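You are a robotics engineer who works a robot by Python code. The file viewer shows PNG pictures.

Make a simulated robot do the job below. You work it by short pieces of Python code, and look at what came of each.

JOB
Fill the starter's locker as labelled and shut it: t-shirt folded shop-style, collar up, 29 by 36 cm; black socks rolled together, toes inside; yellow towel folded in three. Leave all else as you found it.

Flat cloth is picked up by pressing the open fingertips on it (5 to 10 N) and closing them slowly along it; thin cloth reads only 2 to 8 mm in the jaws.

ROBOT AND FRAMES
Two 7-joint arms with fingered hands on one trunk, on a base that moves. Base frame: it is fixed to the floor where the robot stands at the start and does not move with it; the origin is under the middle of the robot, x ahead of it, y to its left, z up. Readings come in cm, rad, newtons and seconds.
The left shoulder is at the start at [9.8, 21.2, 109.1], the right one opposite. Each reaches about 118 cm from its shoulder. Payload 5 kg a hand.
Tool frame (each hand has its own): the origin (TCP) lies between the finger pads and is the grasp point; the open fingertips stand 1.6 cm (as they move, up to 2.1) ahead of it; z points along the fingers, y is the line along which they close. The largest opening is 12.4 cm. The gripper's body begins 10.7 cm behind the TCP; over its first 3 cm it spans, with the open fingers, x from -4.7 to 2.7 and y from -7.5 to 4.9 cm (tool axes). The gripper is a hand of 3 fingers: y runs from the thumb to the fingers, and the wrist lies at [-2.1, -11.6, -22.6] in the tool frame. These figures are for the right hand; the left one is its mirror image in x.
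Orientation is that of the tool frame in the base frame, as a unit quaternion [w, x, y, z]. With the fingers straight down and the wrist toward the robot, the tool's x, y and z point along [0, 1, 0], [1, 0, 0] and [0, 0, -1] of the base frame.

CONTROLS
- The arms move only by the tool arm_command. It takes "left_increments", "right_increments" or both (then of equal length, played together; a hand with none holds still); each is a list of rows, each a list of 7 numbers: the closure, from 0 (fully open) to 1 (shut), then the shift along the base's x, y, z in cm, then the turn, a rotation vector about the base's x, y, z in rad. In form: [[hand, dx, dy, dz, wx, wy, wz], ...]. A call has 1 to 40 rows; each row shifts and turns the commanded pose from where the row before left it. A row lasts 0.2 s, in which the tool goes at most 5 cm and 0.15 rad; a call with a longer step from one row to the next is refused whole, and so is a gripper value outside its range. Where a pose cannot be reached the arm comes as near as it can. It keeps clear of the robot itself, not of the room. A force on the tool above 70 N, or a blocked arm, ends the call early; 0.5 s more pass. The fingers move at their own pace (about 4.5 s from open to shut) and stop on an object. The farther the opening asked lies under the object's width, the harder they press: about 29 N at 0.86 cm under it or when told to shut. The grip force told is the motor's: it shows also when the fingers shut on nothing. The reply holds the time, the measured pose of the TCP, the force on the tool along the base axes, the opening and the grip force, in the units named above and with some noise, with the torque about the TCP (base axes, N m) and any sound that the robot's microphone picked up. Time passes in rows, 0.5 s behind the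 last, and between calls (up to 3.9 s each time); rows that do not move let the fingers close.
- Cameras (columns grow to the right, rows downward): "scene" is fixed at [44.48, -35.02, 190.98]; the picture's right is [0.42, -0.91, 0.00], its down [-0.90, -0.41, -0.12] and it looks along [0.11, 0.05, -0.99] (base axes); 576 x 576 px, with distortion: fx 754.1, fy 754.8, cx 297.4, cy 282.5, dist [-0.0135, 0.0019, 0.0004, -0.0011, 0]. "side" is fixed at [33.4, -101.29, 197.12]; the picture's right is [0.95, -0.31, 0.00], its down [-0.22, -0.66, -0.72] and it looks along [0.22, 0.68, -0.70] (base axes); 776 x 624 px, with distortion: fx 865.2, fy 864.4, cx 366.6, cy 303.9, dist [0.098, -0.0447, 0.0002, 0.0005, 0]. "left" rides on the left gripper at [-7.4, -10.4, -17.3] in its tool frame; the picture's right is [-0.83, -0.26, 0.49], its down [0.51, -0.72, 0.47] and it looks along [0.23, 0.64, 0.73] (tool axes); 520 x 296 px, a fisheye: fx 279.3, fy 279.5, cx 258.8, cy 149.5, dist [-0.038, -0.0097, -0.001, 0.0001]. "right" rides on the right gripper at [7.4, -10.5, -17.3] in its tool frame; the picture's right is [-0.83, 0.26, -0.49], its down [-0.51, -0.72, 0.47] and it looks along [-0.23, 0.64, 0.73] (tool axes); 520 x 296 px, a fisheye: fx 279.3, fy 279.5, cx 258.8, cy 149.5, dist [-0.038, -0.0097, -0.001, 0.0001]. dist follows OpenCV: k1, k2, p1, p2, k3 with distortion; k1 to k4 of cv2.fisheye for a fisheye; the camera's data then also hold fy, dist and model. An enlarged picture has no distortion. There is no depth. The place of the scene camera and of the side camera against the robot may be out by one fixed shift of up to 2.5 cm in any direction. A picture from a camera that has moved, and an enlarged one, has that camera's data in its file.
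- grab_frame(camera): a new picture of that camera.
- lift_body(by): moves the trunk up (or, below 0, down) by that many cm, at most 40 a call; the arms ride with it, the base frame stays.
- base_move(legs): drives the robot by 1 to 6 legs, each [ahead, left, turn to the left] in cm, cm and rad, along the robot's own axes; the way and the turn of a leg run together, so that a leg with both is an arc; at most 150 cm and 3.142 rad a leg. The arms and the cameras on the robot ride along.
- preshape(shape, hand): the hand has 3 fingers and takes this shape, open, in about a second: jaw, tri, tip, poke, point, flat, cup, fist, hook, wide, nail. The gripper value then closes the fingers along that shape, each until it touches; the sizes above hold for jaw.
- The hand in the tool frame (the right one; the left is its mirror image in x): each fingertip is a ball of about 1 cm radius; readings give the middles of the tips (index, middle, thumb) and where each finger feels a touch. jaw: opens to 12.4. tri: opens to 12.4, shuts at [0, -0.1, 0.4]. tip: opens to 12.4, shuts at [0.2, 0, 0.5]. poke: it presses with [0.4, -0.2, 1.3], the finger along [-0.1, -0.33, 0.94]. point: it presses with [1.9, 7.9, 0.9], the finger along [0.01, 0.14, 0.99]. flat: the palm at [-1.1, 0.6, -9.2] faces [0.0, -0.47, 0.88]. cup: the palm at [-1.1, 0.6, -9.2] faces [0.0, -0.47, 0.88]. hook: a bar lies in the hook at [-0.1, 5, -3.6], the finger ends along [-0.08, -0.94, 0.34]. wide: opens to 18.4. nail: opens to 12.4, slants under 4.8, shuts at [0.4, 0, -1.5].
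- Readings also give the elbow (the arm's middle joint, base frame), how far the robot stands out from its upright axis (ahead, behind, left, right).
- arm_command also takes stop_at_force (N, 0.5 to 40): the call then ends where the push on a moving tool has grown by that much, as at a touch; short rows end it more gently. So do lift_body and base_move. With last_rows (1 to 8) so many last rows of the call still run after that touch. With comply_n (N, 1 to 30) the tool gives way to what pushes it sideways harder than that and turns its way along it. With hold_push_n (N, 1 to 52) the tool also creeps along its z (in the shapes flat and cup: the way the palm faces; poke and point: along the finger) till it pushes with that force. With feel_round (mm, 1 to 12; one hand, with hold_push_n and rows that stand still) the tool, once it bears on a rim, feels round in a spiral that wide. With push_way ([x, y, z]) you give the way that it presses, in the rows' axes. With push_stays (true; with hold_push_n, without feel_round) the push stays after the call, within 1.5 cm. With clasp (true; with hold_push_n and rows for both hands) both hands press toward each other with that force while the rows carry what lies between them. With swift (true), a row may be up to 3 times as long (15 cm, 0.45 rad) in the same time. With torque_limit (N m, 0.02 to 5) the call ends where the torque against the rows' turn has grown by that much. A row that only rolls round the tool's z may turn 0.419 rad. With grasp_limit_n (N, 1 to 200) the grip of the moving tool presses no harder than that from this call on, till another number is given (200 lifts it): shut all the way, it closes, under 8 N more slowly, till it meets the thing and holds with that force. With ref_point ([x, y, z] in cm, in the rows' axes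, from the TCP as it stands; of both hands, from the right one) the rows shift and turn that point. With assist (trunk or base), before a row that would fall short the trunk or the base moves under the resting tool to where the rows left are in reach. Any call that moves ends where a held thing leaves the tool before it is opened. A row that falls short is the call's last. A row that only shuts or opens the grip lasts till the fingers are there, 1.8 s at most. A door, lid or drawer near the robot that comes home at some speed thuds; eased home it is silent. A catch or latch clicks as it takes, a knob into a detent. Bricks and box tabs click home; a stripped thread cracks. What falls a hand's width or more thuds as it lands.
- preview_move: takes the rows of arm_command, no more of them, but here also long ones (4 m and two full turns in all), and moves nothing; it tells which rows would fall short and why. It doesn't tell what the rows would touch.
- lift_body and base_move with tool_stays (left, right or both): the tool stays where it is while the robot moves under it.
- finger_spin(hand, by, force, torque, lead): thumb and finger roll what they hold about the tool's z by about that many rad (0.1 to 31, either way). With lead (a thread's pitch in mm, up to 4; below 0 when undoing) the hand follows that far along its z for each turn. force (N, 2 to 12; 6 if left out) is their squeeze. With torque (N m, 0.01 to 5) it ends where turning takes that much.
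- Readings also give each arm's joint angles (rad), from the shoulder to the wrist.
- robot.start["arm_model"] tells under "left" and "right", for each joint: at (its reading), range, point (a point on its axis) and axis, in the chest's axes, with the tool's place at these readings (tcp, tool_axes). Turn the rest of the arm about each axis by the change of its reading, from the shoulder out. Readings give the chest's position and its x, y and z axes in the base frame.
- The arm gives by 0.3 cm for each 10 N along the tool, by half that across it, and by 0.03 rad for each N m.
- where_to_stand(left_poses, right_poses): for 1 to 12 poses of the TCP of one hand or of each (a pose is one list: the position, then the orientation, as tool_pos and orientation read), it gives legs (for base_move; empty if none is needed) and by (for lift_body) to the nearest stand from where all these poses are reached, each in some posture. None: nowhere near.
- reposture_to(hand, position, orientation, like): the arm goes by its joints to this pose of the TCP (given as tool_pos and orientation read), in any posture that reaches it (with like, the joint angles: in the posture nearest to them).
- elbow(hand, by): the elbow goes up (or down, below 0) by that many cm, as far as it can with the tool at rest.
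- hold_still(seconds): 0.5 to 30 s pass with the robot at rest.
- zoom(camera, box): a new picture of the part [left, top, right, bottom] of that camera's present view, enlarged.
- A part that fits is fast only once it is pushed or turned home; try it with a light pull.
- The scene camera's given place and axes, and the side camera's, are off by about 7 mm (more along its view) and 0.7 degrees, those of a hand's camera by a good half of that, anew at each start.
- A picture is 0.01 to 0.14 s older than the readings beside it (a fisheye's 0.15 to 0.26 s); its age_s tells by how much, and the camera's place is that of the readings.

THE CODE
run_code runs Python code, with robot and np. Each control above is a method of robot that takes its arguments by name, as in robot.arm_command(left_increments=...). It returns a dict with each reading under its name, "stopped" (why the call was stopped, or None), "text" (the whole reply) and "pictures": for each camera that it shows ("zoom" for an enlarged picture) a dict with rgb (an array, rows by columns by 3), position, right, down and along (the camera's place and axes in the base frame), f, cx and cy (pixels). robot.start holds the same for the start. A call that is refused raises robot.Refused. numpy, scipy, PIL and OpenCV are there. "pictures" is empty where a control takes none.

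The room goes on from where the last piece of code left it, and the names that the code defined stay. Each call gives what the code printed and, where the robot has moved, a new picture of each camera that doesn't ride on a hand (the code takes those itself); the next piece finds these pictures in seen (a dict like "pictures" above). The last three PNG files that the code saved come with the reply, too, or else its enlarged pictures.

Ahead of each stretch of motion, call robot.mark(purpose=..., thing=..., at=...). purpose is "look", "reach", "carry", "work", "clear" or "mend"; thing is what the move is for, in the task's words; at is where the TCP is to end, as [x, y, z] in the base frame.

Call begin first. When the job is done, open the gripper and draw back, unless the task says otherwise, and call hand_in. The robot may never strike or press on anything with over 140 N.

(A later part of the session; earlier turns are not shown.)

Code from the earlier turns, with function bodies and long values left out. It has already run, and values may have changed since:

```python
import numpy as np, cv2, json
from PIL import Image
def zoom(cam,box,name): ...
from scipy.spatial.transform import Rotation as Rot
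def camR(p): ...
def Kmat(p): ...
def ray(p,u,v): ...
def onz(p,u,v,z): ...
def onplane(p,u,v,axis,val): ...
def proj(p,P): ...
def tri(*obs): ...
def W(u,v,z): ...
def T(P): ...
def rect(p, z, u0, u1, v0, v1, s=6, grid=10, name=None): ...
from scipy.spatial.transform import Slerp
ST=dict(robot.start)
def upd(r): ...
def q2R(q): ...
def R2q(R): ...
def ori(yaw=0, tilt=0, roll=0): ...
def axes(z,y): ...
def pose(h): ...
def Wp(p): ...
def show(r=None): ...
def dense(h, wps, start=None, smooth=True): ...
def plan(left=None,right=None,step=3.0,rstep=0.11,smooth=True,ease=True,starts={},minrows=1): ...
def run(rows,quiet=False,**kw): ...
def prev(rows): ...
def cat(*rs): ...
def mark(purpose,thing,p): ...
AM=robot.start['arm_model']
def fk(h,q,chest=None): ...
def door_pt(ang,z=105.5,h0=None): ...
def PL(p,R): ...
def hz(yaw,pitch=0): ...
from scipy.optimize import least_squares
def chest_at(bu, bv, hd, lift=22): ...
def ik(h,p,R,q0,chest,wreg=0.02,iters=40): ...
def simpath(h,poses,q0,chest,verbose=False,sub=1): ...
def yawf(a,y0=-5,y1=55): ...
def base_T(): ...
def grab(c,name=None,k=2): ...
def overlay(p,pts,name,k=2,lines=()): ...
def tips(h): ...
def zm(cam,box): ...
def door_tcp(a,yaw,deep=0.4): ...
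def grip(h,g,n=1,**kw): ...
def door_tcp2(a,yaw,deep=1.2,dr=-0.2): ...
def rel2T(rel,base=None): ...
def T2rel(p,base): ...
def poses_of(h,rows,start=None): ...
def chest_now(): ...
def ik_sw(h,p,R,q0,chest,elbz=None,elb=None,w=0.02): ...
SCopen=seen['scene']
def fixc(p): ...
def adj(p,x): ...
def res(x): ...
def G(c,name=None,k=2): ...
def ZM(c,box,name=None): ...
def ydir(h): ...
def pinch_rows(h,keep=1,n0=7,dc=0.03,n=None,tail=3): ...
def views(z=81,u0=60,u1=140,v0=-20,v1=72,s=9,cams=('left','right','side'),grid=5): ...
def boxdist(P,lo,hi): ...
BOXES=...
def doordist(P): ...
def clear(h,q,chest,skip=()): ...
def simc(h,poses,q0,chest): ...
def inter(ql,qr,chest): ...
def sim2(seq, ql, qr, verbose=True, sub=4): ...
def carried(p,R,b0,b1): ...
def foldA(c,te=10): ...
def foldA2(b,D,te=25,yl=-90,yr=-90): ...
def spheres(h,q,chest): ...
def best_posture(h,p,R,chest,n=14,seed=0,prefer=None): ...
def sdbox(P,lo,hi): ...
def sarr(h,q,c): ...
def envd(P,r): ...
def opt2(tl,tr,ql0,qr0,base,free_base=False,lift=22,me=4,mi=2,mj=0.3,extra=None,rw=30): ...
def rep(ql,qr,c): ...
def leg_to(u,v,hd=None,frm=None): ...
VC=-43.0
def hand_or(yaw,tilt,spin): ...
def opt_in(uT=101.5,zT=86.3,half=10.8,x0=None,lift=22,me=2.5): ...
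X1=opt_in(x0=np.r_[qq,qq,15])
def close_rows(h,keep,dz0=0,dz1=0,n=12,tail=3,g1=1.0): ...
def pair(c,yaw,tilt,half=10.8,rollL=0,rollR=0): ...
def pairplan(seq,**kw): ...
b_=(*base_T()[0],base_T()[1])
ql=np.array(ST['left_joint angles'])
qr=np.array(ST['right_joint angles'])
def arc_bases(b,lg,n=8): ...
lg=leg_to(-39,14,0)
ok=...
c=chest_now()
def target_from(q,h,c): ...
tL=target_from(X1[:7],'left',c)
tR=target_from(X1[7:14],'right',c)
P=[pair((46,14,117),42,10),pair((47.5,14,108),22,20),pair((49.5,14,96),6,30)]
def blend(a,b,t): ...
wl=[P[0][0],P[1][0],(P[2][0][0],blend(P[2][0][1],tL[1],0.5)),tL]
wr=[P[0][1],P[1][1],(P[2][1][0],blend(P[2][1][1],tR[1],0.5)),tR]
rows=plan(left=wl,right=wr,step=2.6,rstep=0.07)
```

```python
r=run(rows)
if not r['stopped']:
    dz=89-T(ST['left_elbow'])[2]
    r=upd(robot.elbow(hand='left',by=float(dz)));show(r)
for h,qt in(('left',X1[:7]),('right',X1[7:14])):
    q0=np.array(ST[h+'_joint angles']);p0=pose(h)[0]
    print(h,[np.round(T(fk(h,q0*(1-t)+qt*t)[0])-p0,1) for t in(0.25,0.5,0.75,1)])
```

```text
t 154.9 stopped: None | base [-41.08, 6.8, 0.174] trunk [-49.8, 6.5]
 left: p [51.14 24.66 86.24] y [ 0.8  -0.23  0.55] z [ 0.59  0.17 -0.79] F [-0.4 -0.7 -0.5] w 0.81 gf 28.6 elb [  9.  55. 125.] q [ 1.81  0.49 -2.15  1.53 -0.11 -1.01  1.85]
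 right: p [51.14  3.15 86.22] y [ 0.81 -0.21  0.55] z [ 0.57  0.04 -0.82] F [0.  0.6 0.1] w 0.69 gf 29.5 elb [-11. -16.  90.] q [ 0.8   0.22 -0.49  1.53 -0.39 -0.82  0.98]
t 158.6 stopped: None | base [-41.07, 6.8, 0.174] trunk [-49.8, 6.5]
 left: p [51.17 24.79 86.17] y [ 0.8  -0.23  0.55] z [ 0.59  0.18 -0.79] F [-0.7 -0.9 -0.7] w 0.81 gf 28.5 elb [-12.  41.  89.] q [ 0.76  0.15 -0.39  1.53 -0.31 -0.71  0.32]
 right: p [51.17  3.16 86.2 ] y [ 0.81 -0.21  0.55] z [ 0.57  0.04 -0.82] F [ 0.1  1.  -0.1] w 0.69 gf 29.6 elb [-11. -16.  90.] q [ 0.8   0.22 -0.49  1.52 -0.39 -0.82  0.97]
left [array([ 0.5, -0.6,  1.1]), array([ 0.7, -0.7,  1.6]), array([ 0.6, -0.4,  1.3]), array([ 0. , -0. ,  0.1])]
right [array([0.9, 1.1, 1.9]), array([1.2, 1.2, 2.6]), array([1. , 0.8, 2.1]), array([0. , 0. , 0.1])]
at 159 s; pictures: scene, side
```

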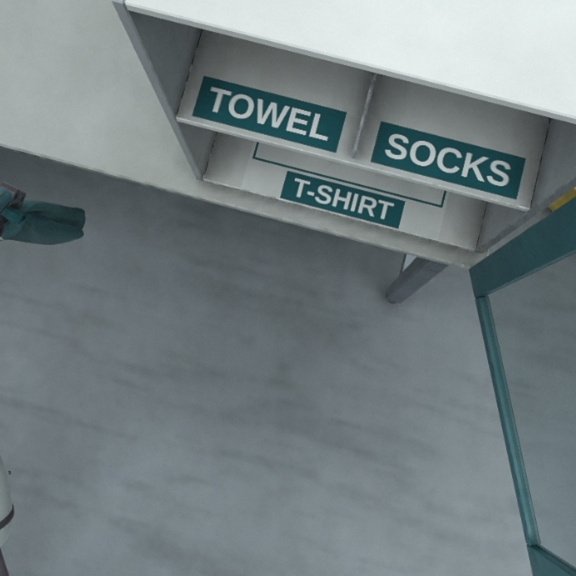

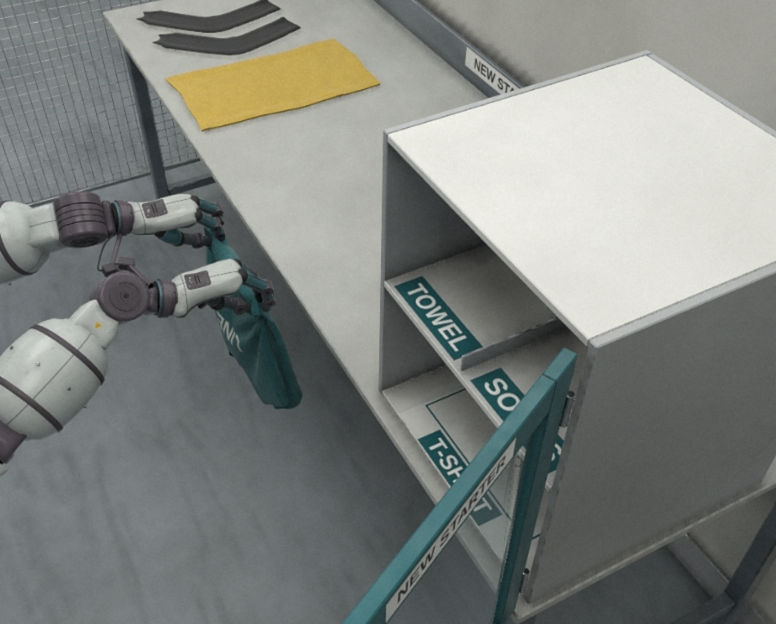

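```python
ZM('left',[420,0,520,120],'a.png');ZM('right',[0,0,110,130],'b.png');ZM('side',[160,180,320,420],'c.png');print(ST['left_fingertips'],ST['right_fingertips'])
```

```text
[[-1.05, 1.6, 0.5], [1.58, 1.21, 0.47], [-0.68, -0.85, 0.18]] [[0.8, 1.23, 0.48], [-1.54, 1.63, 0.59], [-0.45, -0.95, 0.12]]
at 160 s; pictures: a.png, b.png, c.png
```

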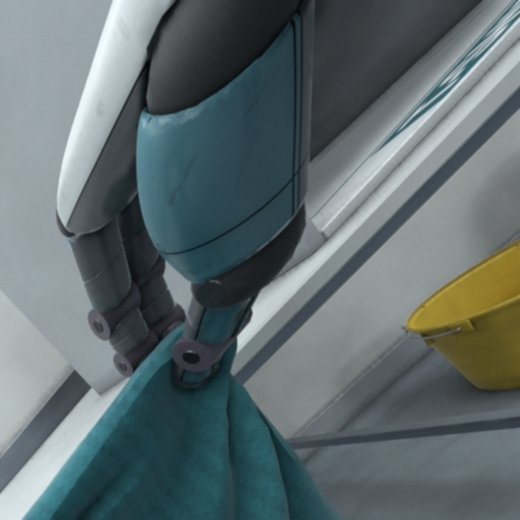

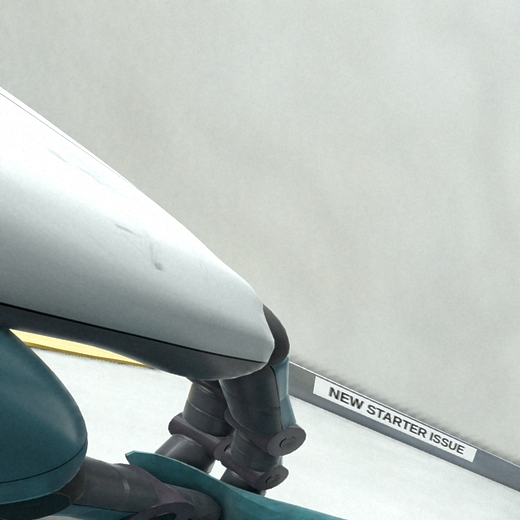

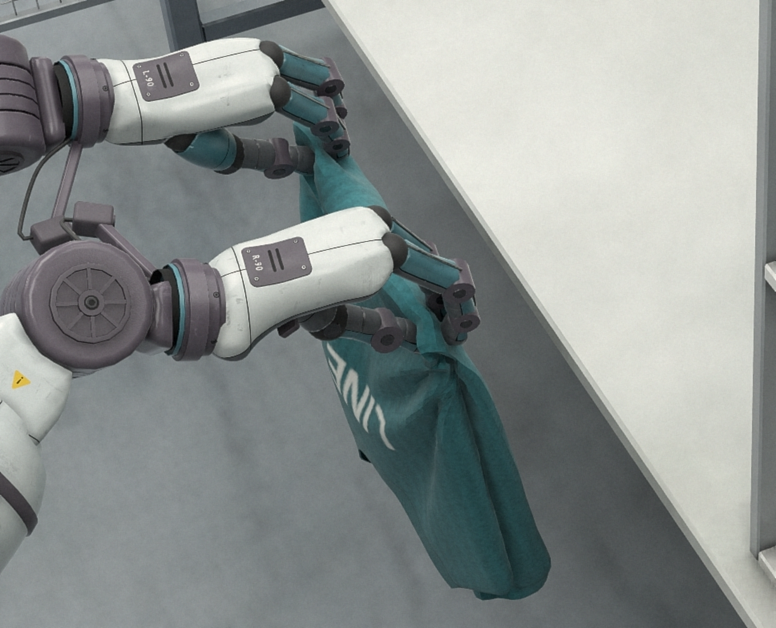

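```python
def repost(h,qt,c=None):
    t,Rt,_,_=fk(h,qt,c)
    return upd(robot.reposture_to(hand=h,position=[float(x) for x in t],orientation=R2q(Rot.from_matrix(Rt)),like=[float(x) for x in qt]))
r=repost('left',X1[:7]);r=repost('right',X1[7:14]);show(r)
ql=np.array(ST['left_joint angles']);qr=np.array(ST['right_joint angles'])
rep(ql,qr,chest_at(11.3,VC,0))
b_=base_T()[0]
for bu in(-39,-25,-10,0): print(bu,clear('right',qr,chest_at(bu,VC,0)),clear('left',ql,chest_at(bu,VC,0)))
```

```text
t 161.3 stopped: None | base [-41.07, 6.8, 0.174] trunk [-49.8, 6.5]
 left: p [51.24 24.76 86.27] y [ 0.8  -0.23  0.56] z [ 0.6   0.18 -0.78] F [-0.5 -0.7 -0.6] w 0.81 gf 28.7 elb [-12.  42.  89.] q [ 0.77  0.17 -0.41  1.53 -0.32 -0.7   0.35]
 right: p [51.18  3.19 86.21] y [ 0.81 -0.21  0.55] z [ 0.57  0.04 -0.82] F [0.3 0.6 0.1] w 0.69 gf 29.0 elb [-11. -15.  90.] q [ 0.79  0.2  -0.46  1.52 -0.39 -0.81  0.94]
   left [101.51 -32.24  86.33] q [ 0.77  0.17 -0.41  1.53 -0.32 -0.7   0.35] elb [ 39. -15.  89.] wr [ 79.  -31.5  98.1] m0.57 j2 {'lwall': (-5.0, 'fore'), 'shelf': (1.4, 'wrist'), 'floor': (4.2, 'fore')}
   right [101.52 -53.83  86.24] q [ 0.79  0.2  -0.46  1.52 -0.39 -0.81  0.94] elb [ 39. -72.  90.] wr [ 79.  -54.3  98.1] m0.60 j2 {'rwall': (-5.4, 'fore'), 'shelf': (1.3, 'wrist'), 'floor': (4.4, 'fore'), 'door': (-7.0, 'fore')}
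   inter (1.6, 'cam', 'cam')
-39 {} {}
-25 {'door': (4.4, 'hand')} {}
-10 {'rwall': (4.4, 'wrist'), 'shelf': (3.3, 'wrist'), 'door': (-0.3, 'elbow')} {'lwall': (4.2, 'wrist'), 'shelf': (3.4, 'wrist')}
0 {'rwall': (1.7, 'fore'), 'shelf': (1.3, 'wrist'), 'door': (-4.4, 'elbow')} {'lwall': (2.1, 'fore'), 'shelf': (1.4, 'wrist')}
at 161 s; pictures: scene, side
```

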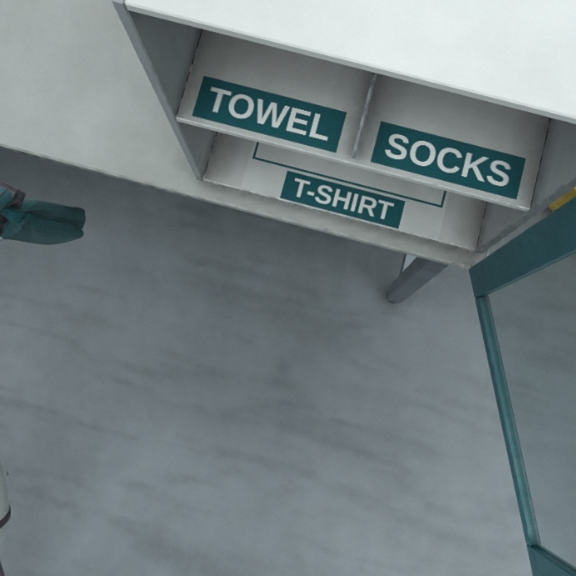

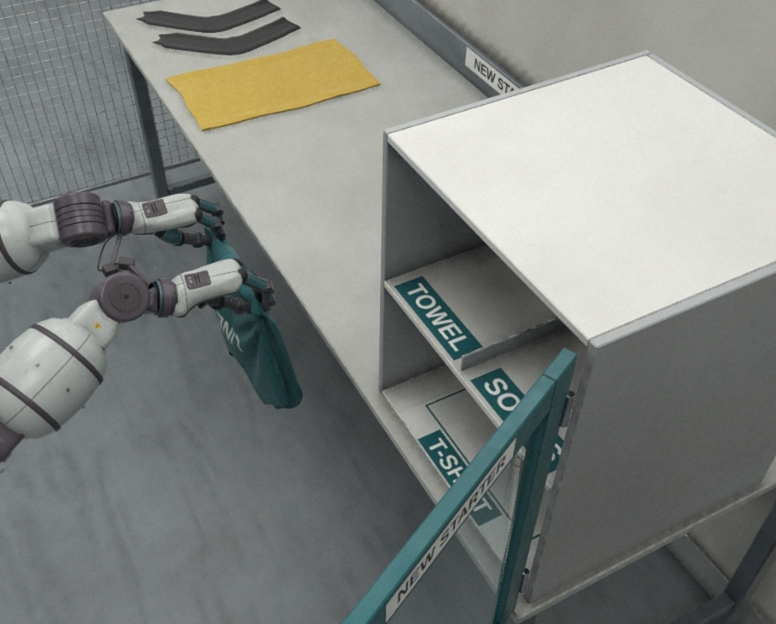

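```python
def opt_in2(uT=101.5,zT=86.3,half=10.8,x0=None,lift=22,me=2.5,wdev=2.5,out_off=0.0,bu=None,tilt0=42):
    limL=np.array(AM['left']['range']);limR=np.array(AM['right']['range'])
    def f(x):
        c=chest_at(x[14],VC,0,lift);out=[];SS=[]
        for h,q,sg,lim in(('left',x[:7],1,limL),('right',x[7:14],-1,limR)):
            t,Rt,pts,axs=fk(h,q,c);P,r,nm=sarr(h,q,c);SS.append((P,r));ee=envd(P,r);ee[-4:]+=2
            sh=sdbox(P,np.array([55,VC-14.5,80]),np.array([98,VC+14.5,84.3]))-r;sh[-4:]=9
            dv=T(Rot.from_matrix(Rt@ori(0,tilt0).as_matrix().T).as_rotvec())
            pt=T(pts);n=np.cross(pt[5]-pt[1],[0,0,1]);n/=np.linalg.norm(n);off=-(pt[3]-pt[1])@n*sg
            out+=[5*(W(uT,VC+sg*half,zT)-t),dv*wdev,[3*(off-out_off)],10*np.maximum(0,0.2-np.minimum(q-lim[:,0],lim[:,1]-q)),np.maximum(0,me-ee),np.maximum(0,1-sh),0.03*(q-x0[:7] if sg>0 else q-x0[7:14])]
        D=np.linalg.norm(SS[0][0][:,None]-SS[1][0][None],axis=2)-SS[0][1][:,None]-SS[1][1][None]
        out+=[np.maximum(0,1.5-D).ravel(),[0.01*(x[14]-15) if bu is None else x[14]-bu]]
        return np.concatenate(out)
    s=least_squares(f,x0,max_nfev=80);x=s.x;c=chest_at(x[14],VC,0,lift);print('cost',round(s.cost,2),'base u',x[14].round(1));rep(x[:7],x[7:14],c)
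    for h,q in(('left',x[:7]),('right',x[7:14])):
        Rt=fk(h,q,c)[1];print('   ',h,'dev',np.degrees(T(Rot.from_matrix(Rt@ori(0,tilt0).as_matrix().T).as_rotvec())))
    return x
Y1=opt_in2(x0=X1)
Y2=opt_in2(x0=X1,uT=100.3)
Y3=opt_in2(x0=X1,uT=100.3,half=10.2,wdev=1.5)
Y4=opt_in2(x0=X1,lift=5)
```

```text
cost 0.53 base u -4.3
   left [101.5 -32.2  86.3] q [ 1.07 -0.11 -0.12  0.9  -0.84 -0.5   0.98] elb [ 35. -27.  98.] wr [ 78.5 -34.6  96.9] m0.29 j2 {'lwall': (2.4, 'fore'), 'shelf': (2.4, 'wrist')}
   right [101.49 -53.8   86.3 ] q [ 1.04 -0.12 -0.14  0.85 -1.46 -0.4   1.37] elb [ 34. -58.  97.] wr [ 77.1 -50.1  92.4] m0.28 j2 {'rwall': (3.7, 'fore'), 'floor': (3.8, 'wrist'), 'door': (2.2, 'fore')}
   inter (1.3, 'cam', 'wrist')
    left dev [-6.06  3.82 13.57]
    right dev [ -6.9   -6.79 -11.53]
cost 0.45 base u -5.8
   left [100.3 -32.2  86.3] q [ 1.07 -0.1  -0.12  0.9  -0.8  -0.47  0.92] elb [ 33. -27.  98.] wr [ 77.3 -34.1  96.9] m0.30 j2 {'lwall': (2.4, 'fore'), 'shelf': (2.4, 'wrist')}
   right [100.3 -53.8  86.3] q [ 1.04 -0.12 -0.14  0.84 -1.48 -0.38  1.35] elb [ 33. -58.  97.] wr [ 75.8 -50.3  92.4] m0.28 j2 {'rwall': (4.0, 'fore'), 'floor': (3.8, 'wrist'), 'door': (2.3, 'fore')}
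   inter (1.4, 'cam', 'cam')
    left dev [-4.82  3.91 11.81]
    right dev [ -8.99  -6.75 -10.62]
cost 0.18 base u -5.6
   left [100.3 -32.8  86.3] q [ 1.06 -0.1  -0.12  0.91 -0.76 -0.47  0.94] elb [ 33. -27.  98.] wr [ 77.2 -34.1  96.9] m0.30 j2 {'lwall': (2.4, 'fore'), 'shelf': (2.5, 'wrist')}
   right [100.3 -53.2  86.3] q [ 1.03 -0.12 -0.14  0.86 -1.44 -0.38  1.38] elb [ 32. -58.  97.] wr [ 75.8 -50.2  92.4] m0.29 j2 {'rwall': (4.0, 'fore'), 'floor': (3.8, 'wrist'), 'door': (2.4, 'fore')}
   inter (1.4, 'cam', 'wrist')
    left dev [-8.45  4.02 11.97]
    right dev [ -4.89  -6.87 -10.66]
cost 0.47 base u -19.4
   left [101.5 -32.2  86.3] q [ 1.75 -0.13 -0.05  0.4  -0.84 -0.43  0.95] elb [ 35. -28. 100.] wr [ 78.4 -34.2  96.8] m0.27 j2 {'lwall': (2.4, 'fore'), 'shelf': (2.5, 'wrist')}
   right [101.5 -53.8  86.3] q [ 1.68 -0.14 -0.07  0.43 -1.44 -0.35  1.29] elb [ 33. -57.  97.] wr [ 77.  -50.4  92.4] m0.26 j2 {'rwall': (3.9, 'fore'), 'floor': (3.8, 'wrist'), 'door': (2.4, 'fore')}
   inter (1.4, 'cam', 'cam')
    left dev [-4.23  3.67 11.74]
    right dev [-10.17  -6.65  -9.89]
at 161 s; pictures: none, as the robot has not moved
```

```python
r=upd(robot.base_move(legs=[leg_to(-39.3,VC,0)]));show(r);print(base_T())
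pl=G('left');pr=G('right')
LINES=[((63.7,-22.3,81.5),(63.7,-22.3,132.6)),((63.7,-63.7,81.5),(63.7,-63.7,132.6)),((63.7,-22.3,81.5),(63.7,-63.7,81.5)),((63.7,-22.3,106.1),(63.7,-63.7,106.1)),((63.7,-22.3,107.6),(63.7,-63.7,107.6)),((106.2,-22.3,81.5),(106.2,-63.7,81.5)),((106.2,-22.3,81.5),(63.7,-22.3,81.5)),((106.2,-63.7,81.5),(63.7,-63.7,81.5)),((106.2,-22.3,81.5),(106.2,-22.3,106)),((106.2,-63.7,81.5),(106.2,-63.7,106))]
overlay(pl,[],'a.png',lines=LINES);overlay(pr,[],'b.png',lines=LINES)
zz_=ZM('scene',[150,150,550,500]);overlay(zz_,list(tips('left'))+list(tips('right')),'c.png',k=2,lines=LINES[:3])
```

```text
t 171.1 stopped: None | base [-30.92, -48.44, 0.174] trunk [-49.8, 6.5]
 left: p [ 51.23 -31.23  86.28] y [ 0.8  -0.23  0.56] z [ 0.6   0.18 -0.78] F [-0.5 -0.6 -0.6] w 0.81 gf 29.2 elb [-12. -14.  89.] q [ 0.77  0.17 -0.41  1.53 -0.32 -0.7   0.35]
 right: p [ 51.3  -52.8   86.19] y [ 0.81 -0.21  0.55] z [ 0.57  0.04 -0.82] F [-0.1  0.6  0.2] w 0.69 gf 28.8 elb [-11. -71.  90.] q [ 0.79  0.2  -0.46  1.52 -0.39 -0.81  0.94]
(array([-38.86, -42.33]), np.float64(-0.03053436472367629))
at 172 s; pictures: scene, side, a.png, b.png, c.png
```

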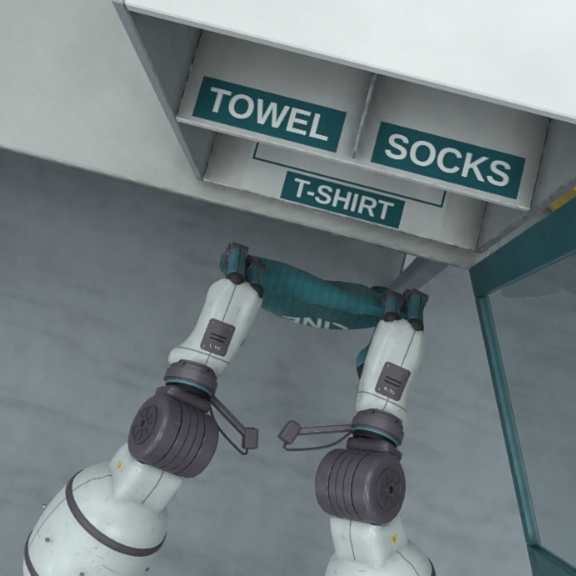

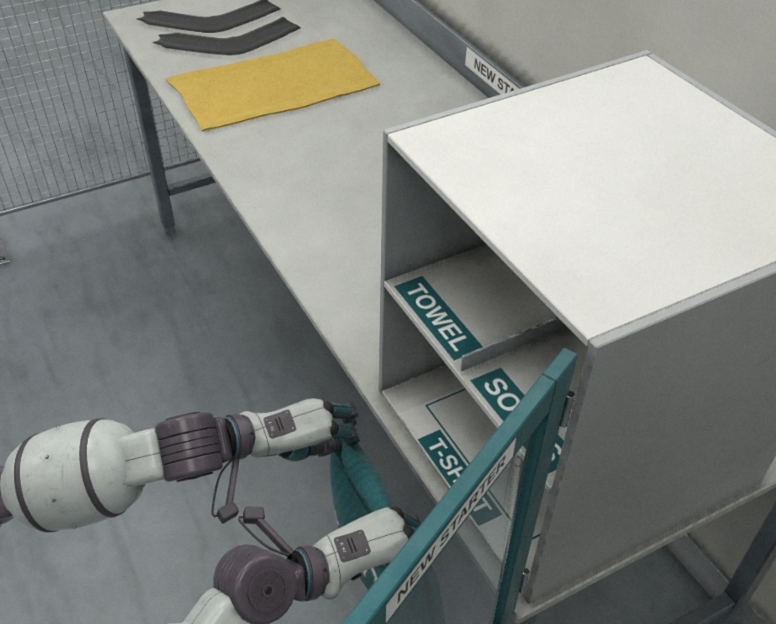

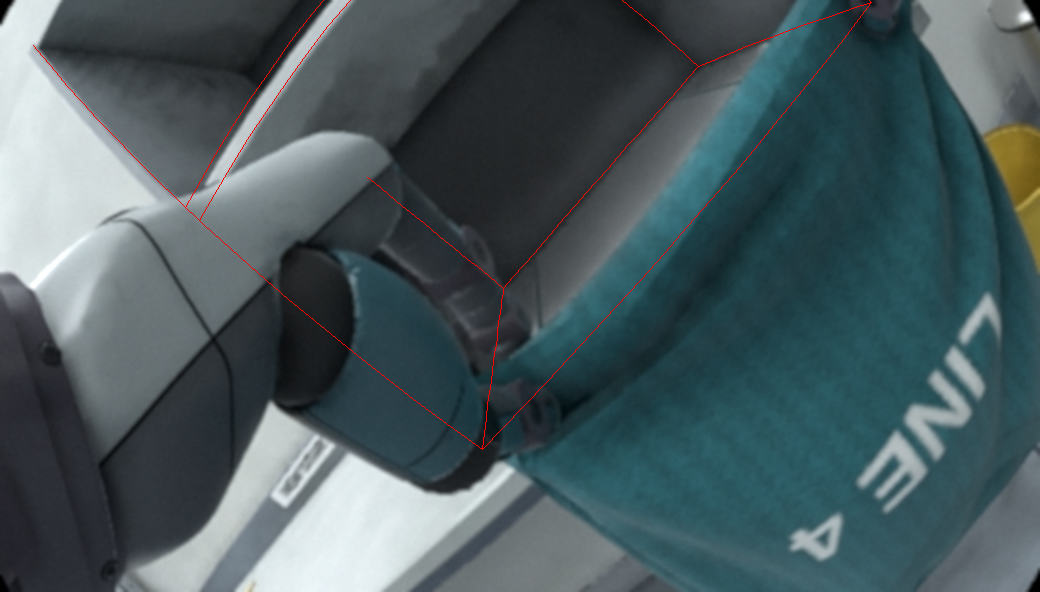

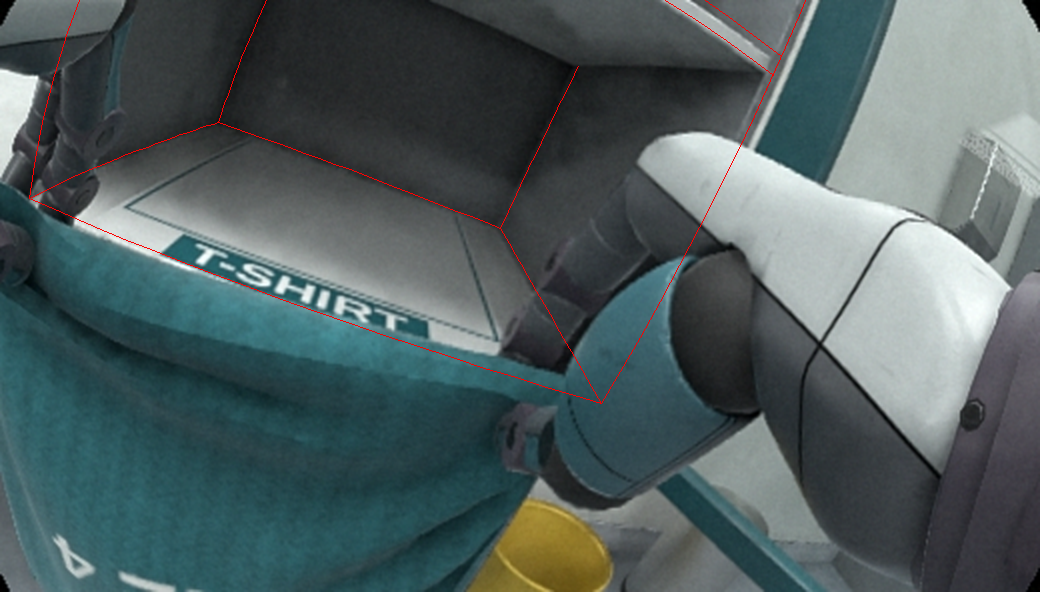

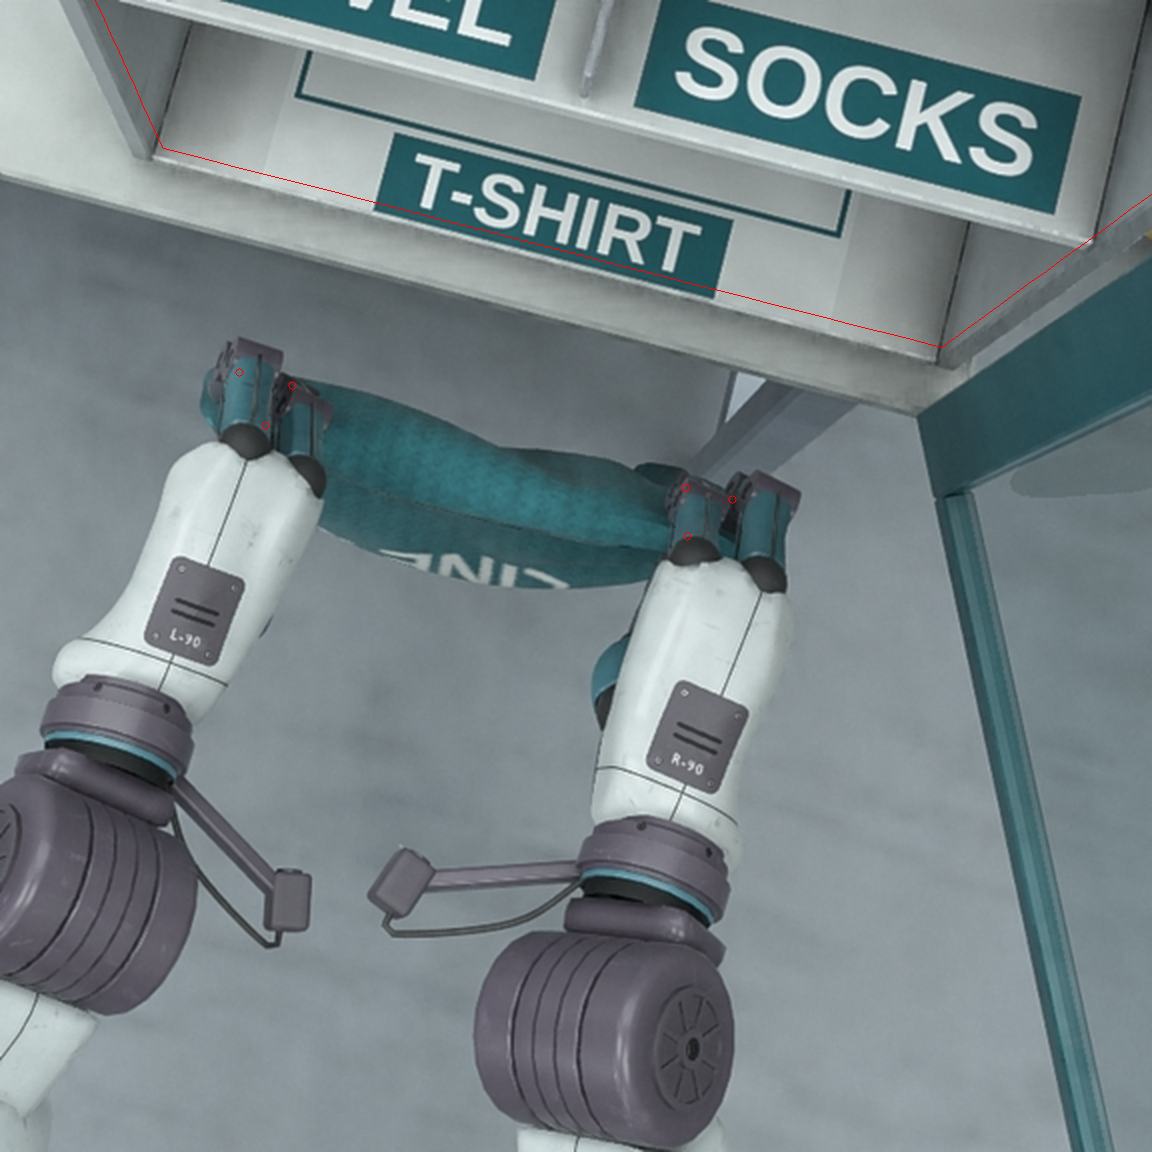

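```python
VC=-42.8
for k in BOXES:
    if k in('lwall','rwall','top','shelf','floor','back','div'):
        lo,hi=BOXES[k];lo[1]+=0.2;hi[1]+=0.2
BL={b:(np.array(v[0],float),np.array(v[1],float)) for b,v in BOXES.items()}
Y=opt_in2(x0=Y1,uT=101.5,half=10.5,zT=86.4,wdev=2.0)
bu=base_T()[0][0];cY=chest_at(bu,VC,0)
tL=target_from(Y[:7],'left',cY);tR=target_from(Y[7:14],'right',cY);print(tL[0],tR[0])
pL,RL=pose('left');pR,RR=pose('right')
wl=[((pL+tL[0])/2+[0,0,1.5],blend(RL,tL[1],0.5)),tL];wr=[((pR+tR[0])/2+[0,0,1.5],blend(RR,tR[1],0.5)),tR]
rows=plan(left=wl,right=wr,step=1.6,rstep=0.05);prev(rows)
sim2([(chest_now(),a,b) for a,b in zip(poses_of('left',rows)[::2],poses_of('right',rows)[::2])],ST['left_joint angles'],ST['right_joint angles']);
```

```text
cost 0.32 base u -4.4
   left [101.5 -32.3  86.4] q [ 1.07 -0.11 -0.12  0.9  -0.83 -0.49  0.99] elb [ 35. -27.  98.] wr [ 78.4 -34.4  96.9] m0.29 j2 {'lwall': (2.4, 'fore'), 'shelf': (2.4, 'wrist')}
   right [101.5 -53.3  86.4] q [ 1.03 -0.12 -0.14  0.85 -1.46 -0.38  1.38] elb [ 34. -58.  97.] wr [ 77.  -50.1  92.4] m0.29 j2 {'rwall': (3.6, 'fore'), 'floor': (3.8, 'wrist'), 'door': (2.3, 'fore')}
   inter (1.4, 'cam', 'wrist')
    left dev [-7.03  3.56 13.26]
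    right dev [ -5.93  -7.07 -10.76]
[ 67.03 -32.3   86.4 ] [ 67.02 -53.3   86.4 ]
preview 12 rows: every row is in reach
left fingertips at the last pose, as now bent (base frame): [[73.5, -20.4, 87.1], [72.1, -18.2, 86.6], [71.5, -21.1, 85.8]]
right fingertips at the last pose, as now bent (base frame): [[76.5, -40.0, 87.0], [76.7, -42.3, 87.4], [74.8, -41.3, 85.7]]
   l [ 52. -31.  87.] err 0.0 q [ 0.8  0.2 -0.4  1.5 -0.3 -0.7  0.4] elb [-11. -15.  89.] m0.56j2 {}
   r [ 52. -53.  86.] err 0.0 q [ 0.8  0.2 -0.5  1.5 -0.4 -0.8  0.9] elb [-10. -71.  90.] m0.60j2 {}
   inter (1.2, 'cam', 'cam')
   l [ 55. -31.  87.] err 0.0 q [ 0.8  0.1 -0.4  1.4 -0.4 -0.7  0.4] elb [ -9. -17.  90.] m0.50j2 {}
   r [ 55. -53.  87.] err 0.0 q [ 0.8  0.2 -0.5  1.4 -0.5 -0.8  1. ] elb [ -8. -70.  91.] m0.57j2 {}
   inter (-1.0, 'cam', 'cam')
   l [ 58. -32.  88.] err 0.0 q [ 0.9  0.  -0.3  1.3 -0.4 -0.6  0.5] elb [ -7. -20.  91.] m0.44j2 {}
   r [ 58. -53.  88.] err 0.0 q [ 0.9  0.1 -0.5  1.3 -0.6 -0.7  1. ] elb [ -7. -69.  92.] m0.54j2 {}
   inter (-3.2, 'cam', 'cam')
   l [ 61. -32.  88.] err 0.0 q [ 0.9 -0.  -0.2  1.2 -0.5 -0.6  0.6] elb [ -5. -23.  93.] m0.37j2 {}
   r [ 61. -53.  88.] err 0.0 q [ 0.9  0.1 -0.5  1.2 -0.7 -0.6  1.1] elb [ -5. -67.  93.] m0.51j2 {}
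   inter (-3.2, 'cam', 'cam')
   l [ 64. -32.  87.] err 0.0 q [ 1.  -0.  -0.2  1.1 -0.6 -0.6  0.8] elb [ -3. -24.  95.] m0.36j2 {}
   r [ 64. -53.  87.] err 0.0 q [ 1.   0.1 -0.4  1.1 -0.9 -0.6  1.2] elb [ -2. -65.  95.] m0.46j2 {}
   inter (-1.1, 'cam', 'cam')
   l [ 66. -32.  87.] err 0.0 q [ 1.1 -0.  -0.3  0.9 -0.8 -0.5  1. ] elb [  0. -24.  98.] m0.35j2 {}
   r [ 66. -53.  87.] err 0.0 q [ 1.1  0.  -0.4  0.9 -1.2 -0.5  1.4] elb [ -0. -63.  97.] m0.43j2 {}
   inter (1.0, 'cam', 'cam')
at 177 s; pictures: scene, side
```

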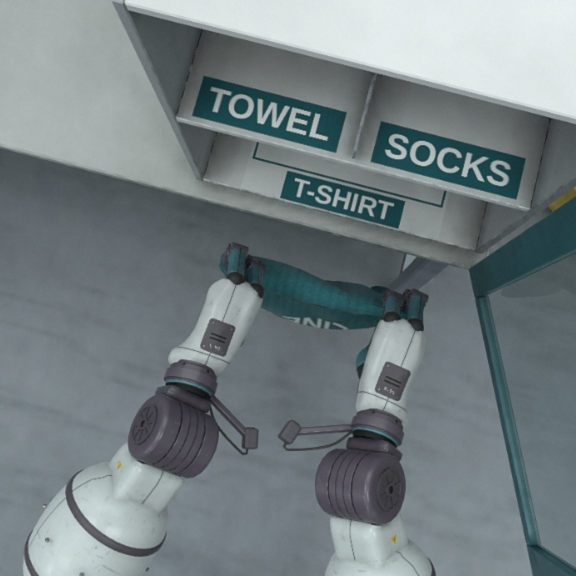

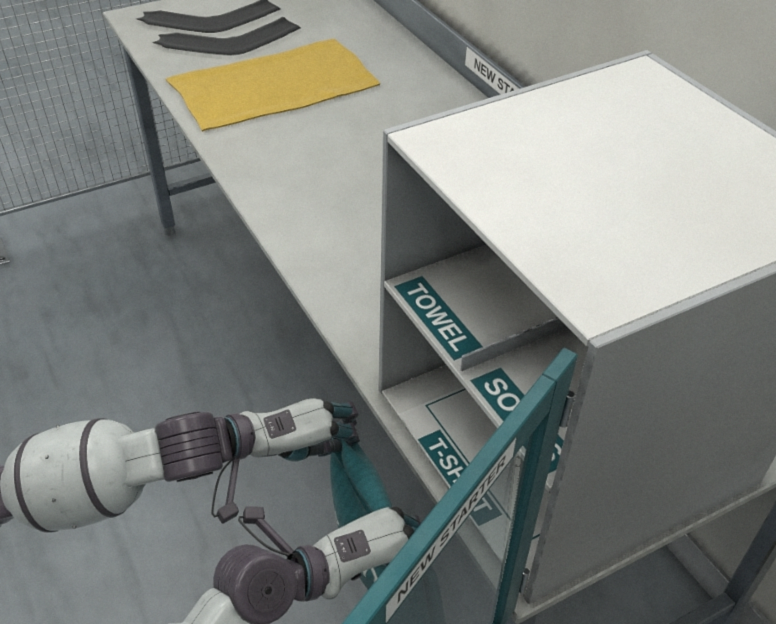

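```python
Ym=opt_in2(x0=np.r_[Y[7:14],Y[:7],Y[14]],uT=101.5,half=10.5,zT=86.4,wdev=2.0)
tL=target_from(Ym[:7],'left',cY);tR=target_from(Ym[7:14],'right',cY);print(tL[0],tR[0])
wl=[((pL+tL[0])/2+[0,0,1.5],blend(RL,tL[1],0.5)),tL];wr=[((pR+tR[0])/2+[0,0,1.5],blend(RR,tR[1],0.5)),tR]
rows=plan(left=wl,right=wr,step=1.6,rstep=0.05);prev(rows)
sim2([(chest_now(),a,b) for a,b in zip(poses_of('left',rows)[1::2],poses_of('right',rows)[1::2])],ST['left_joint angles'],ST['right_joint angles']);
```

```text
cost 0.26 base u -4.8
   left [101.5 -32.3  86.4] q [ 1.04 -0.1  -0.12  0.85 -1.44 -0.28  1.3 ] elb [ 33. -27.  97.] wr [ 76.8 -33.9  92.4] m0.30 j2 {'lwall': (2.5, 'fore'), 'floor': (3.8, 'wrist')}
   right [101.5 -53.3  86.4] q [ 1.09 -0.12 -0.13  0.86 -0.94 -0.51  1.03] elb [ 35. -58.  99.] wr [ 78.5 -50.   96.8] m0.28 j2 {'rwall': (3.3, 'fore'), 'shelf': (2.5, 'wrist'), 'door': (2.5, 'fore')}
   inter (1.4, 'cam', 'cam')
    left dev [ 9.01 -7.28  5.93]
    right dev [  2.61   3.25 -14.39]
[ 67.45 -32.3   86.4 ] [ 67.45 -53.3   86.4 ]
preview 12 rows: every row is in reach
left fingertips at the last pose, as now bent (base frame): [[73.8, -20.8, 87.1], [72.7, -18.4, 87.3], [71.9, -20.8, 85.5]]
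right fingertips at the last pose, as now bent (base frame): [[77.1, -40.2, 86.9], [77.2, -42.5, 86.9], [75.0, -41.2, 85.8]]
   l [ 53. -31.  87.] err 0.0 q [ 0.8  0.1 -0.4  1.5 -0.4 -0.7  0.4] elb [-10. -16.  90.] m0.55j2 {}
   r [ 53. -53.  87.] err 0.0 q [ 0.8  0.2 -0.5  1.5 -0.4 -0.8  0.9] elb [ -9. -71.  91.] m0.59j2 {}
   inter (1.4, 'cam', 'cam')
   l [ 56. -32.  88.] err 0.0 q [ 0.8  0.1 -0.4  1.4 -0.4 -0.6  0.4] elb [ -9. -18.  90.] m0.49j2 {}
   r [ 56. -53.  88.] err 0.0 q [ 0.9  0.2 -0.5  1.4 -0.5 -0.8  1. ] elb [ -7. -69.  92.] m0.56j2 {}
   inter (1.0, 'cam', 'cam')
   l [ 59. -32.  88.] err 0.0 q [ 0.9  0.  -0.3  1.3 -0.6 -0.5  0.5] elb [ -7. -21.  91.] m0.43j2 {}
   r [ 59. -53.  88.] err 0.0 q [ 0.9  0.1 -0.5  1.3 -0.5 -0.8  1. ] elb [ -4. -68.  93.] m0.52j2 {}
   inter (0.9, 'cam', 'cam')
   l [ 62. -32.  88.] err 0.0 q [ 0.9 -0.  -0.2  1.1 -0.8 -0.4  0.6] elb [ -5. -24.  93.] m0.36j2 {}
   r [ 62. -53.  88.] err 0.0 q [ 1.   0.1 -0.4  1.1 -0.6 -0.7  1. ] elb [ -2. -66.  95.] m0.49j2 {}
   inter (0.9, 'cam', 'cam')
   l [ 66. -32.  87.] err 0.0 q [ 1.  -0.1 -0.2  1.  -1.1 -0.3  1. ] elb [ -2. -25.  95.] m0.34j2 {}
   r [ 66. -53.  87.] err 0.0 q [ 1.1  0.  -0.4  1.  -0.7 -0.7  1.1] elb [  0. -64.  98.] m0.45j2 {}
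   inter (1.2, 'cam', 'cam')
   l [ 67. -32.  86.] err 0.0 q [ 1.1 -0.1 -0.3  0.8 -1.4 -0.3  1.3] elb [ -0. -24.  97.] m0.35j2 {}
   r [ 67. -53.  86.] err 0.0 q [ 1.1  0.  -0.4  0.9 -0.8 -0.6  1.2] elb [  2. -63.  99.] m0.42j2 {}
   inter (1.4, 'cam', 'cam')
at 180 s; pictures: scene, side
```

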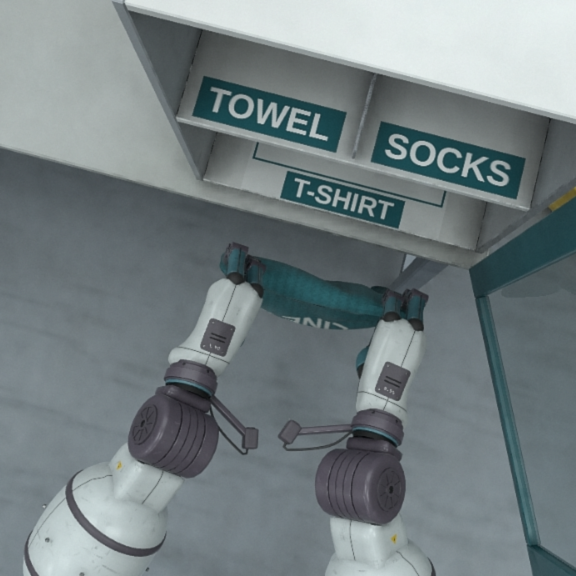

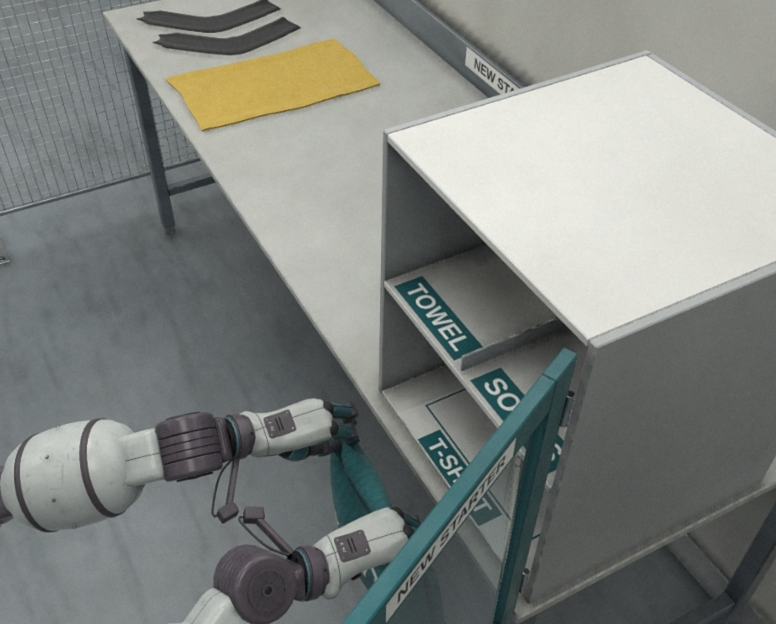

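```python
r=run(rows)
def elb_off(h):
    pt=T(fk(h,np.array(ST[h+'_joint angles']))[2]);n=np.cross(pt[5]-pt[1],[0,0,1]);n/=np.linalg.norm(n);return -(pt[3]-pt[1])@n*(1 if h=='left' else -1)
print(elb_off('left'),elb_off('right'))
ql=np.array(ST['left_joint angles']);qr=np.array(ST['right_joint angles']);b_=base_T()[0]
rep(ql,qr,chest_at(b_[0]+34,b_[1],0))
```

```text
t 183.2 stopped: None | base [-30.92, -48.45, 0.174] trunk [-49.8, 6.5]
 left: p [ 67.52 -32.3   86.32] y [ 0.65 -0.04  0.76] z [ 0.75  0.18 -0.64] F [-1.6 -0.7 -0.4] w 0.81 gf 29.2 elb [ -0. -24.  97.] q [ 1.06 -0.03 -0.31  0.84 -1.33 -0.37  1.37]
 right: p [ 67.42 -53.35  86.44] y [ 0.75 -0.22  0.62] z [ 0.61 -0.13 -0.78] F [-0.5  0.3  1.2] w 0.69 gf 29.1 elb [  3. -65. 100.] q [ 1.15  0.07 -0.56  0.87 -0.72 -0.66  1.27]
3.1265124408420766 7.309880136333035
   left [101.68 -32.64  86.49] q [ 1.06 -0.03 -0.31  0.84 -1.33 -0.37  1.37] elb [ 34. -24.  97.] wr [ 77.  -34.1  92.4] m0.37 j2 {'lwall': (1.0, 'fore'), 'floor': (3.8, 'wrist')}
   right [101.44 -53.71  86.4 ] q [ 1.15  0.07 -0.56  0.87 -0.72 -0.66  1.27] elb [ 37. -65. 100.] wr [ 78.5 -50.2  96.8] m0.47 j2 {'rwall': (-0.3, 'fore'), 'shelf': (2.0, 'fore'), 'door': (-1.7, 'fore')}
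   inter (1.3, 'cam', 'cam')
at 183 s; pictures: scene, side
```

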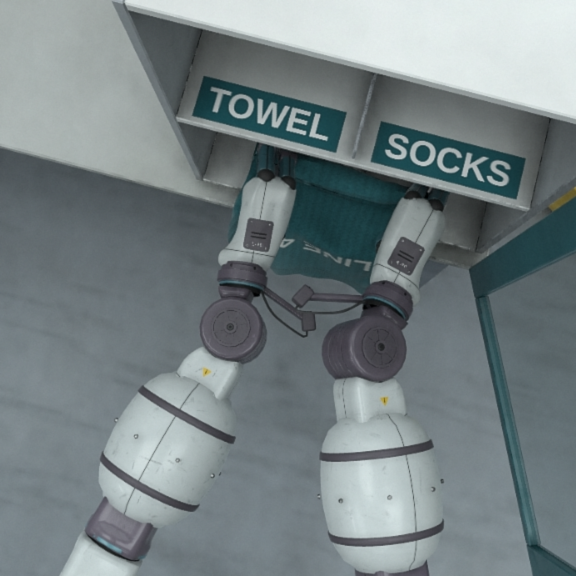

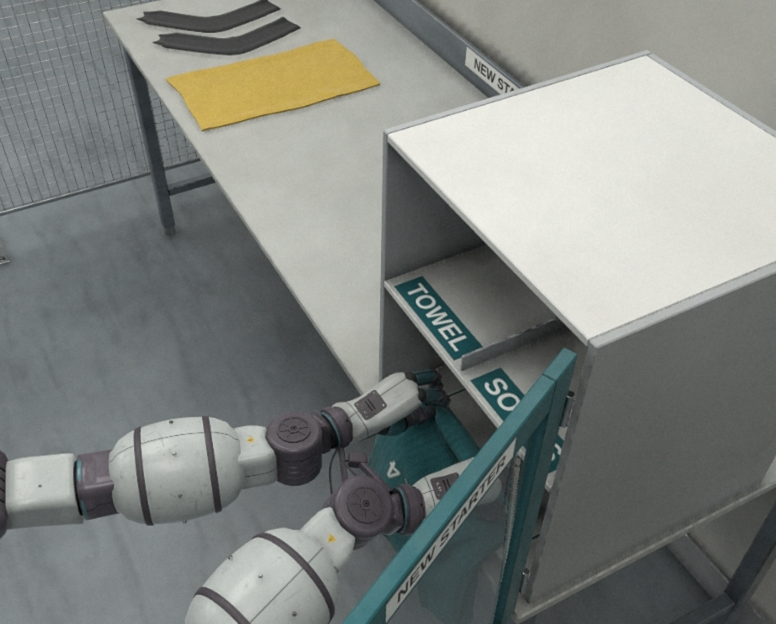

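```python
r=upd(robot.elbow(hand='right',by=-4));print(r['text'].split('\n')[-3:])
r=upd(robot.elbow(hand='left',by=-3));print(r['text'].split('\n')[-3:]);show(r)
print(elb_off('left'),elb_off('right'))
ql=np.array(ST['left_joint angles']);qr=np.array(ST['right_joint angles']);b_=base_T()[0]
rep(ql,qr,chest_at(b_[0]+34,b_[1],0))
```

```text
['stands out: [110.0, 26.0, 28.0, 28.0]', 'chest position: [-27.85, -48.01, 131.78]', 'chest axes: [[0.926, 0.1668, -0.3388], [-0.1772, 0.9842, 0.0002], [0.3334, 0.0599, 0.9409]]']
['stands out: [110.0, 26.0, 28.0, 28.0]', 'chest position: [-27.86, -47.98, 131.78]', 'chest axes: [[0.926, 0.1668, -0.3386], [-0.1773, 0.9842, 0.0], [0.3333, 0.0601, 0.9409]]']
t 187.7 stopped: None | base [-30.91, -48.45, 0.174] trunk [-49.8, 6.5]
 left: p [ 67.51 -32.3   86.34] y [ 0.65 -0.04  0.75] z [ 0.75  0.18 -0.64] F [-1.5 -0.6 -0.4] w 0.81 gf 29.4 elb [ -0. -24.  97.] q [ 1.06 -0.03 -0.31  0.84 -1.32 -0.37  1.37]
 right: p [ 67.4  -53.34  86.41] y [ 0.75 -0.22  0.62] z [ 0.61 -0.13 -0.78] F [-0.1  0.   0.9] w 0.69 gf 28.9 elb [  1. -60.  99.] q [ 1.1  -0.06 -0.26  0.87 -0.87 -0.56  1.1 ]
3.1264716984448375 2.3405005719334997
   left [101.68 -32.64  86.48] q [ 1.06 -0.03 -0.31  0.84 -1.32 -0.37  1.37] elb [ 34. -24.  97.] wr [ 77.  -34.1  92.4] m0.37 j2 {'lwall': (1.0, 'fore'), 'floor': (3.8, 'wrist')}
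   right [101.53 -53.72  86.57] q [ 1.1  -0.06 -0.26  0.87 -0.87 -0.56  1.1 ] elb [ 35. -60.  99.] wr [ 78.6 -50.2  96.9] m0.35 j2 {'rwall': (2.1, 'fore'), 'shelf': (2.3, 'wrist'), 'door': (1.1, 'fore')}
   inter (1.5, 'cam', 'cam')
at 188 s; pictures: scene, side
```

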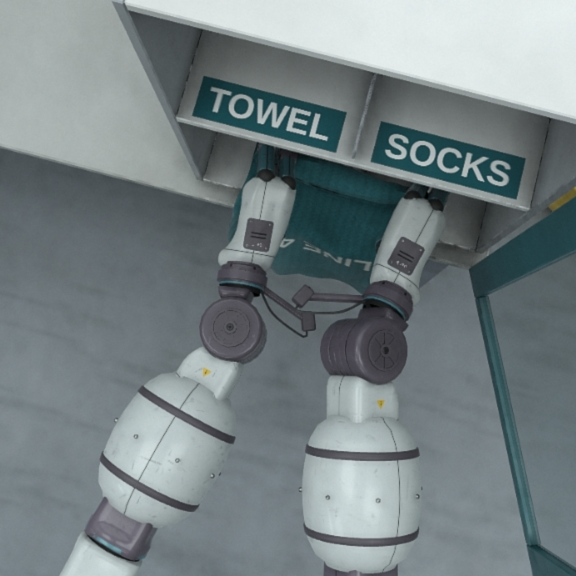

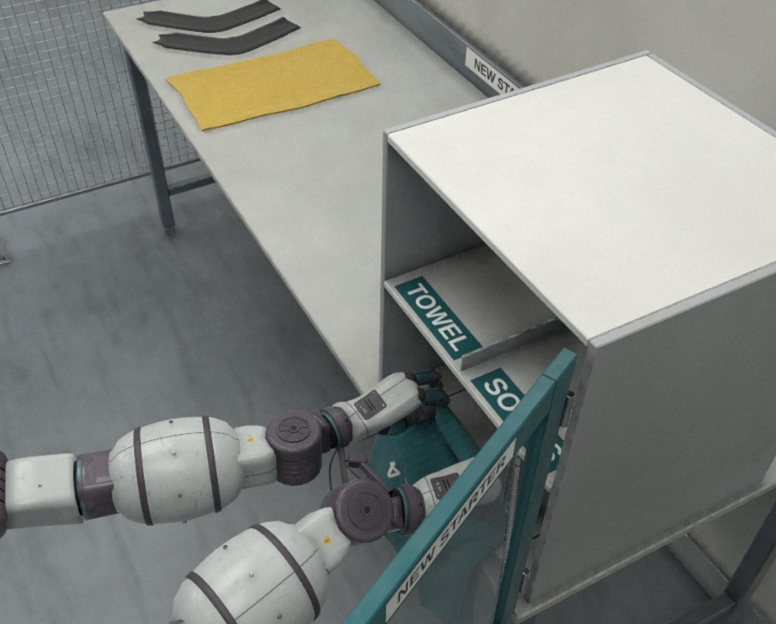

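```python
zz_=ZM('scene',[80,130,530,576])
A=rect(zz_,94.3,10,70,-70,-15,s=13,grid=2);B=rect(zz_,97.6,10,70,-70,-15,s=13,grid=2)
Image.fromarray(np.hstack([A,B])).save('a.png')
c=chest_now()
for h,q in(('left',ql),('right',qr)):
    print([(n,p.round(1),r_) for n,p,r_ in spheres(h,q,c) if n in('fore','wrist')])
S0=fixc(SCopen)
for n,(u,v,z) in dict(lw_floor=(203,179,81.5),rw_floor=(475,250,81.5),lw_shelf=(177,118,107.5),rw_shelf=(528,210,107.5),door_in_bottom=(468,267,80.5)).items(): print(n,T(onz(S0,u,v,z)))
```

```text
[('fore', array([  6.9, -25.1,  95.3]), 5), ('fore', array([ 13.8, -26.5,  93.3]), 5), ('fore', array([ 22.5, -28.7,  93. ]), 7.1), ('fore', array([ 25.9, -29.6,  92.9]), 7.4), ('fore', array([ 29.3, -30.4,  92.8]), 7.1), ('fore', array([ 37. , -32.4,  92.5]), 4.5), ('wrist', array([ 42.9, -33.8,  93.5]), 5.9), ('wrist', array([ 42.8, -33.9,  91.1]), 5.9)]
[('fore', array([  8.3, -58.4,  97.1]), 5), ('fore', array([ 15.3, -57. ,  95.6]), 5), ('fore', array([ 24.1, -54.9,  96. ]), 7.1), ('fore', array([ 27.5, -54.1,  96.1]), 7.4), ('fore', array([ 30.9, -53.3,  96.3]), 7.1), ('fore', array([ 38.7, -51.4,  96.6]), 4.5), ('wrist', array([ 44.4, -49.4,  95.8]), 5.9), ('wrist', array([ 44.6, -50.6,  97.8]), 5.9)]
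lw_floor [ 63.11 -21.93  81.5 ]
rw_floor [ 62.93 -63.55  81.5 ]
lw_shelf [ 63.41 -22.1  107.5 ]
rw_shelf [ 63.11 -63.44 107.5 ]
door_in_bottom [ 60.41 -63.3   80.5 ]
at 192 s; pictures: a.png
```

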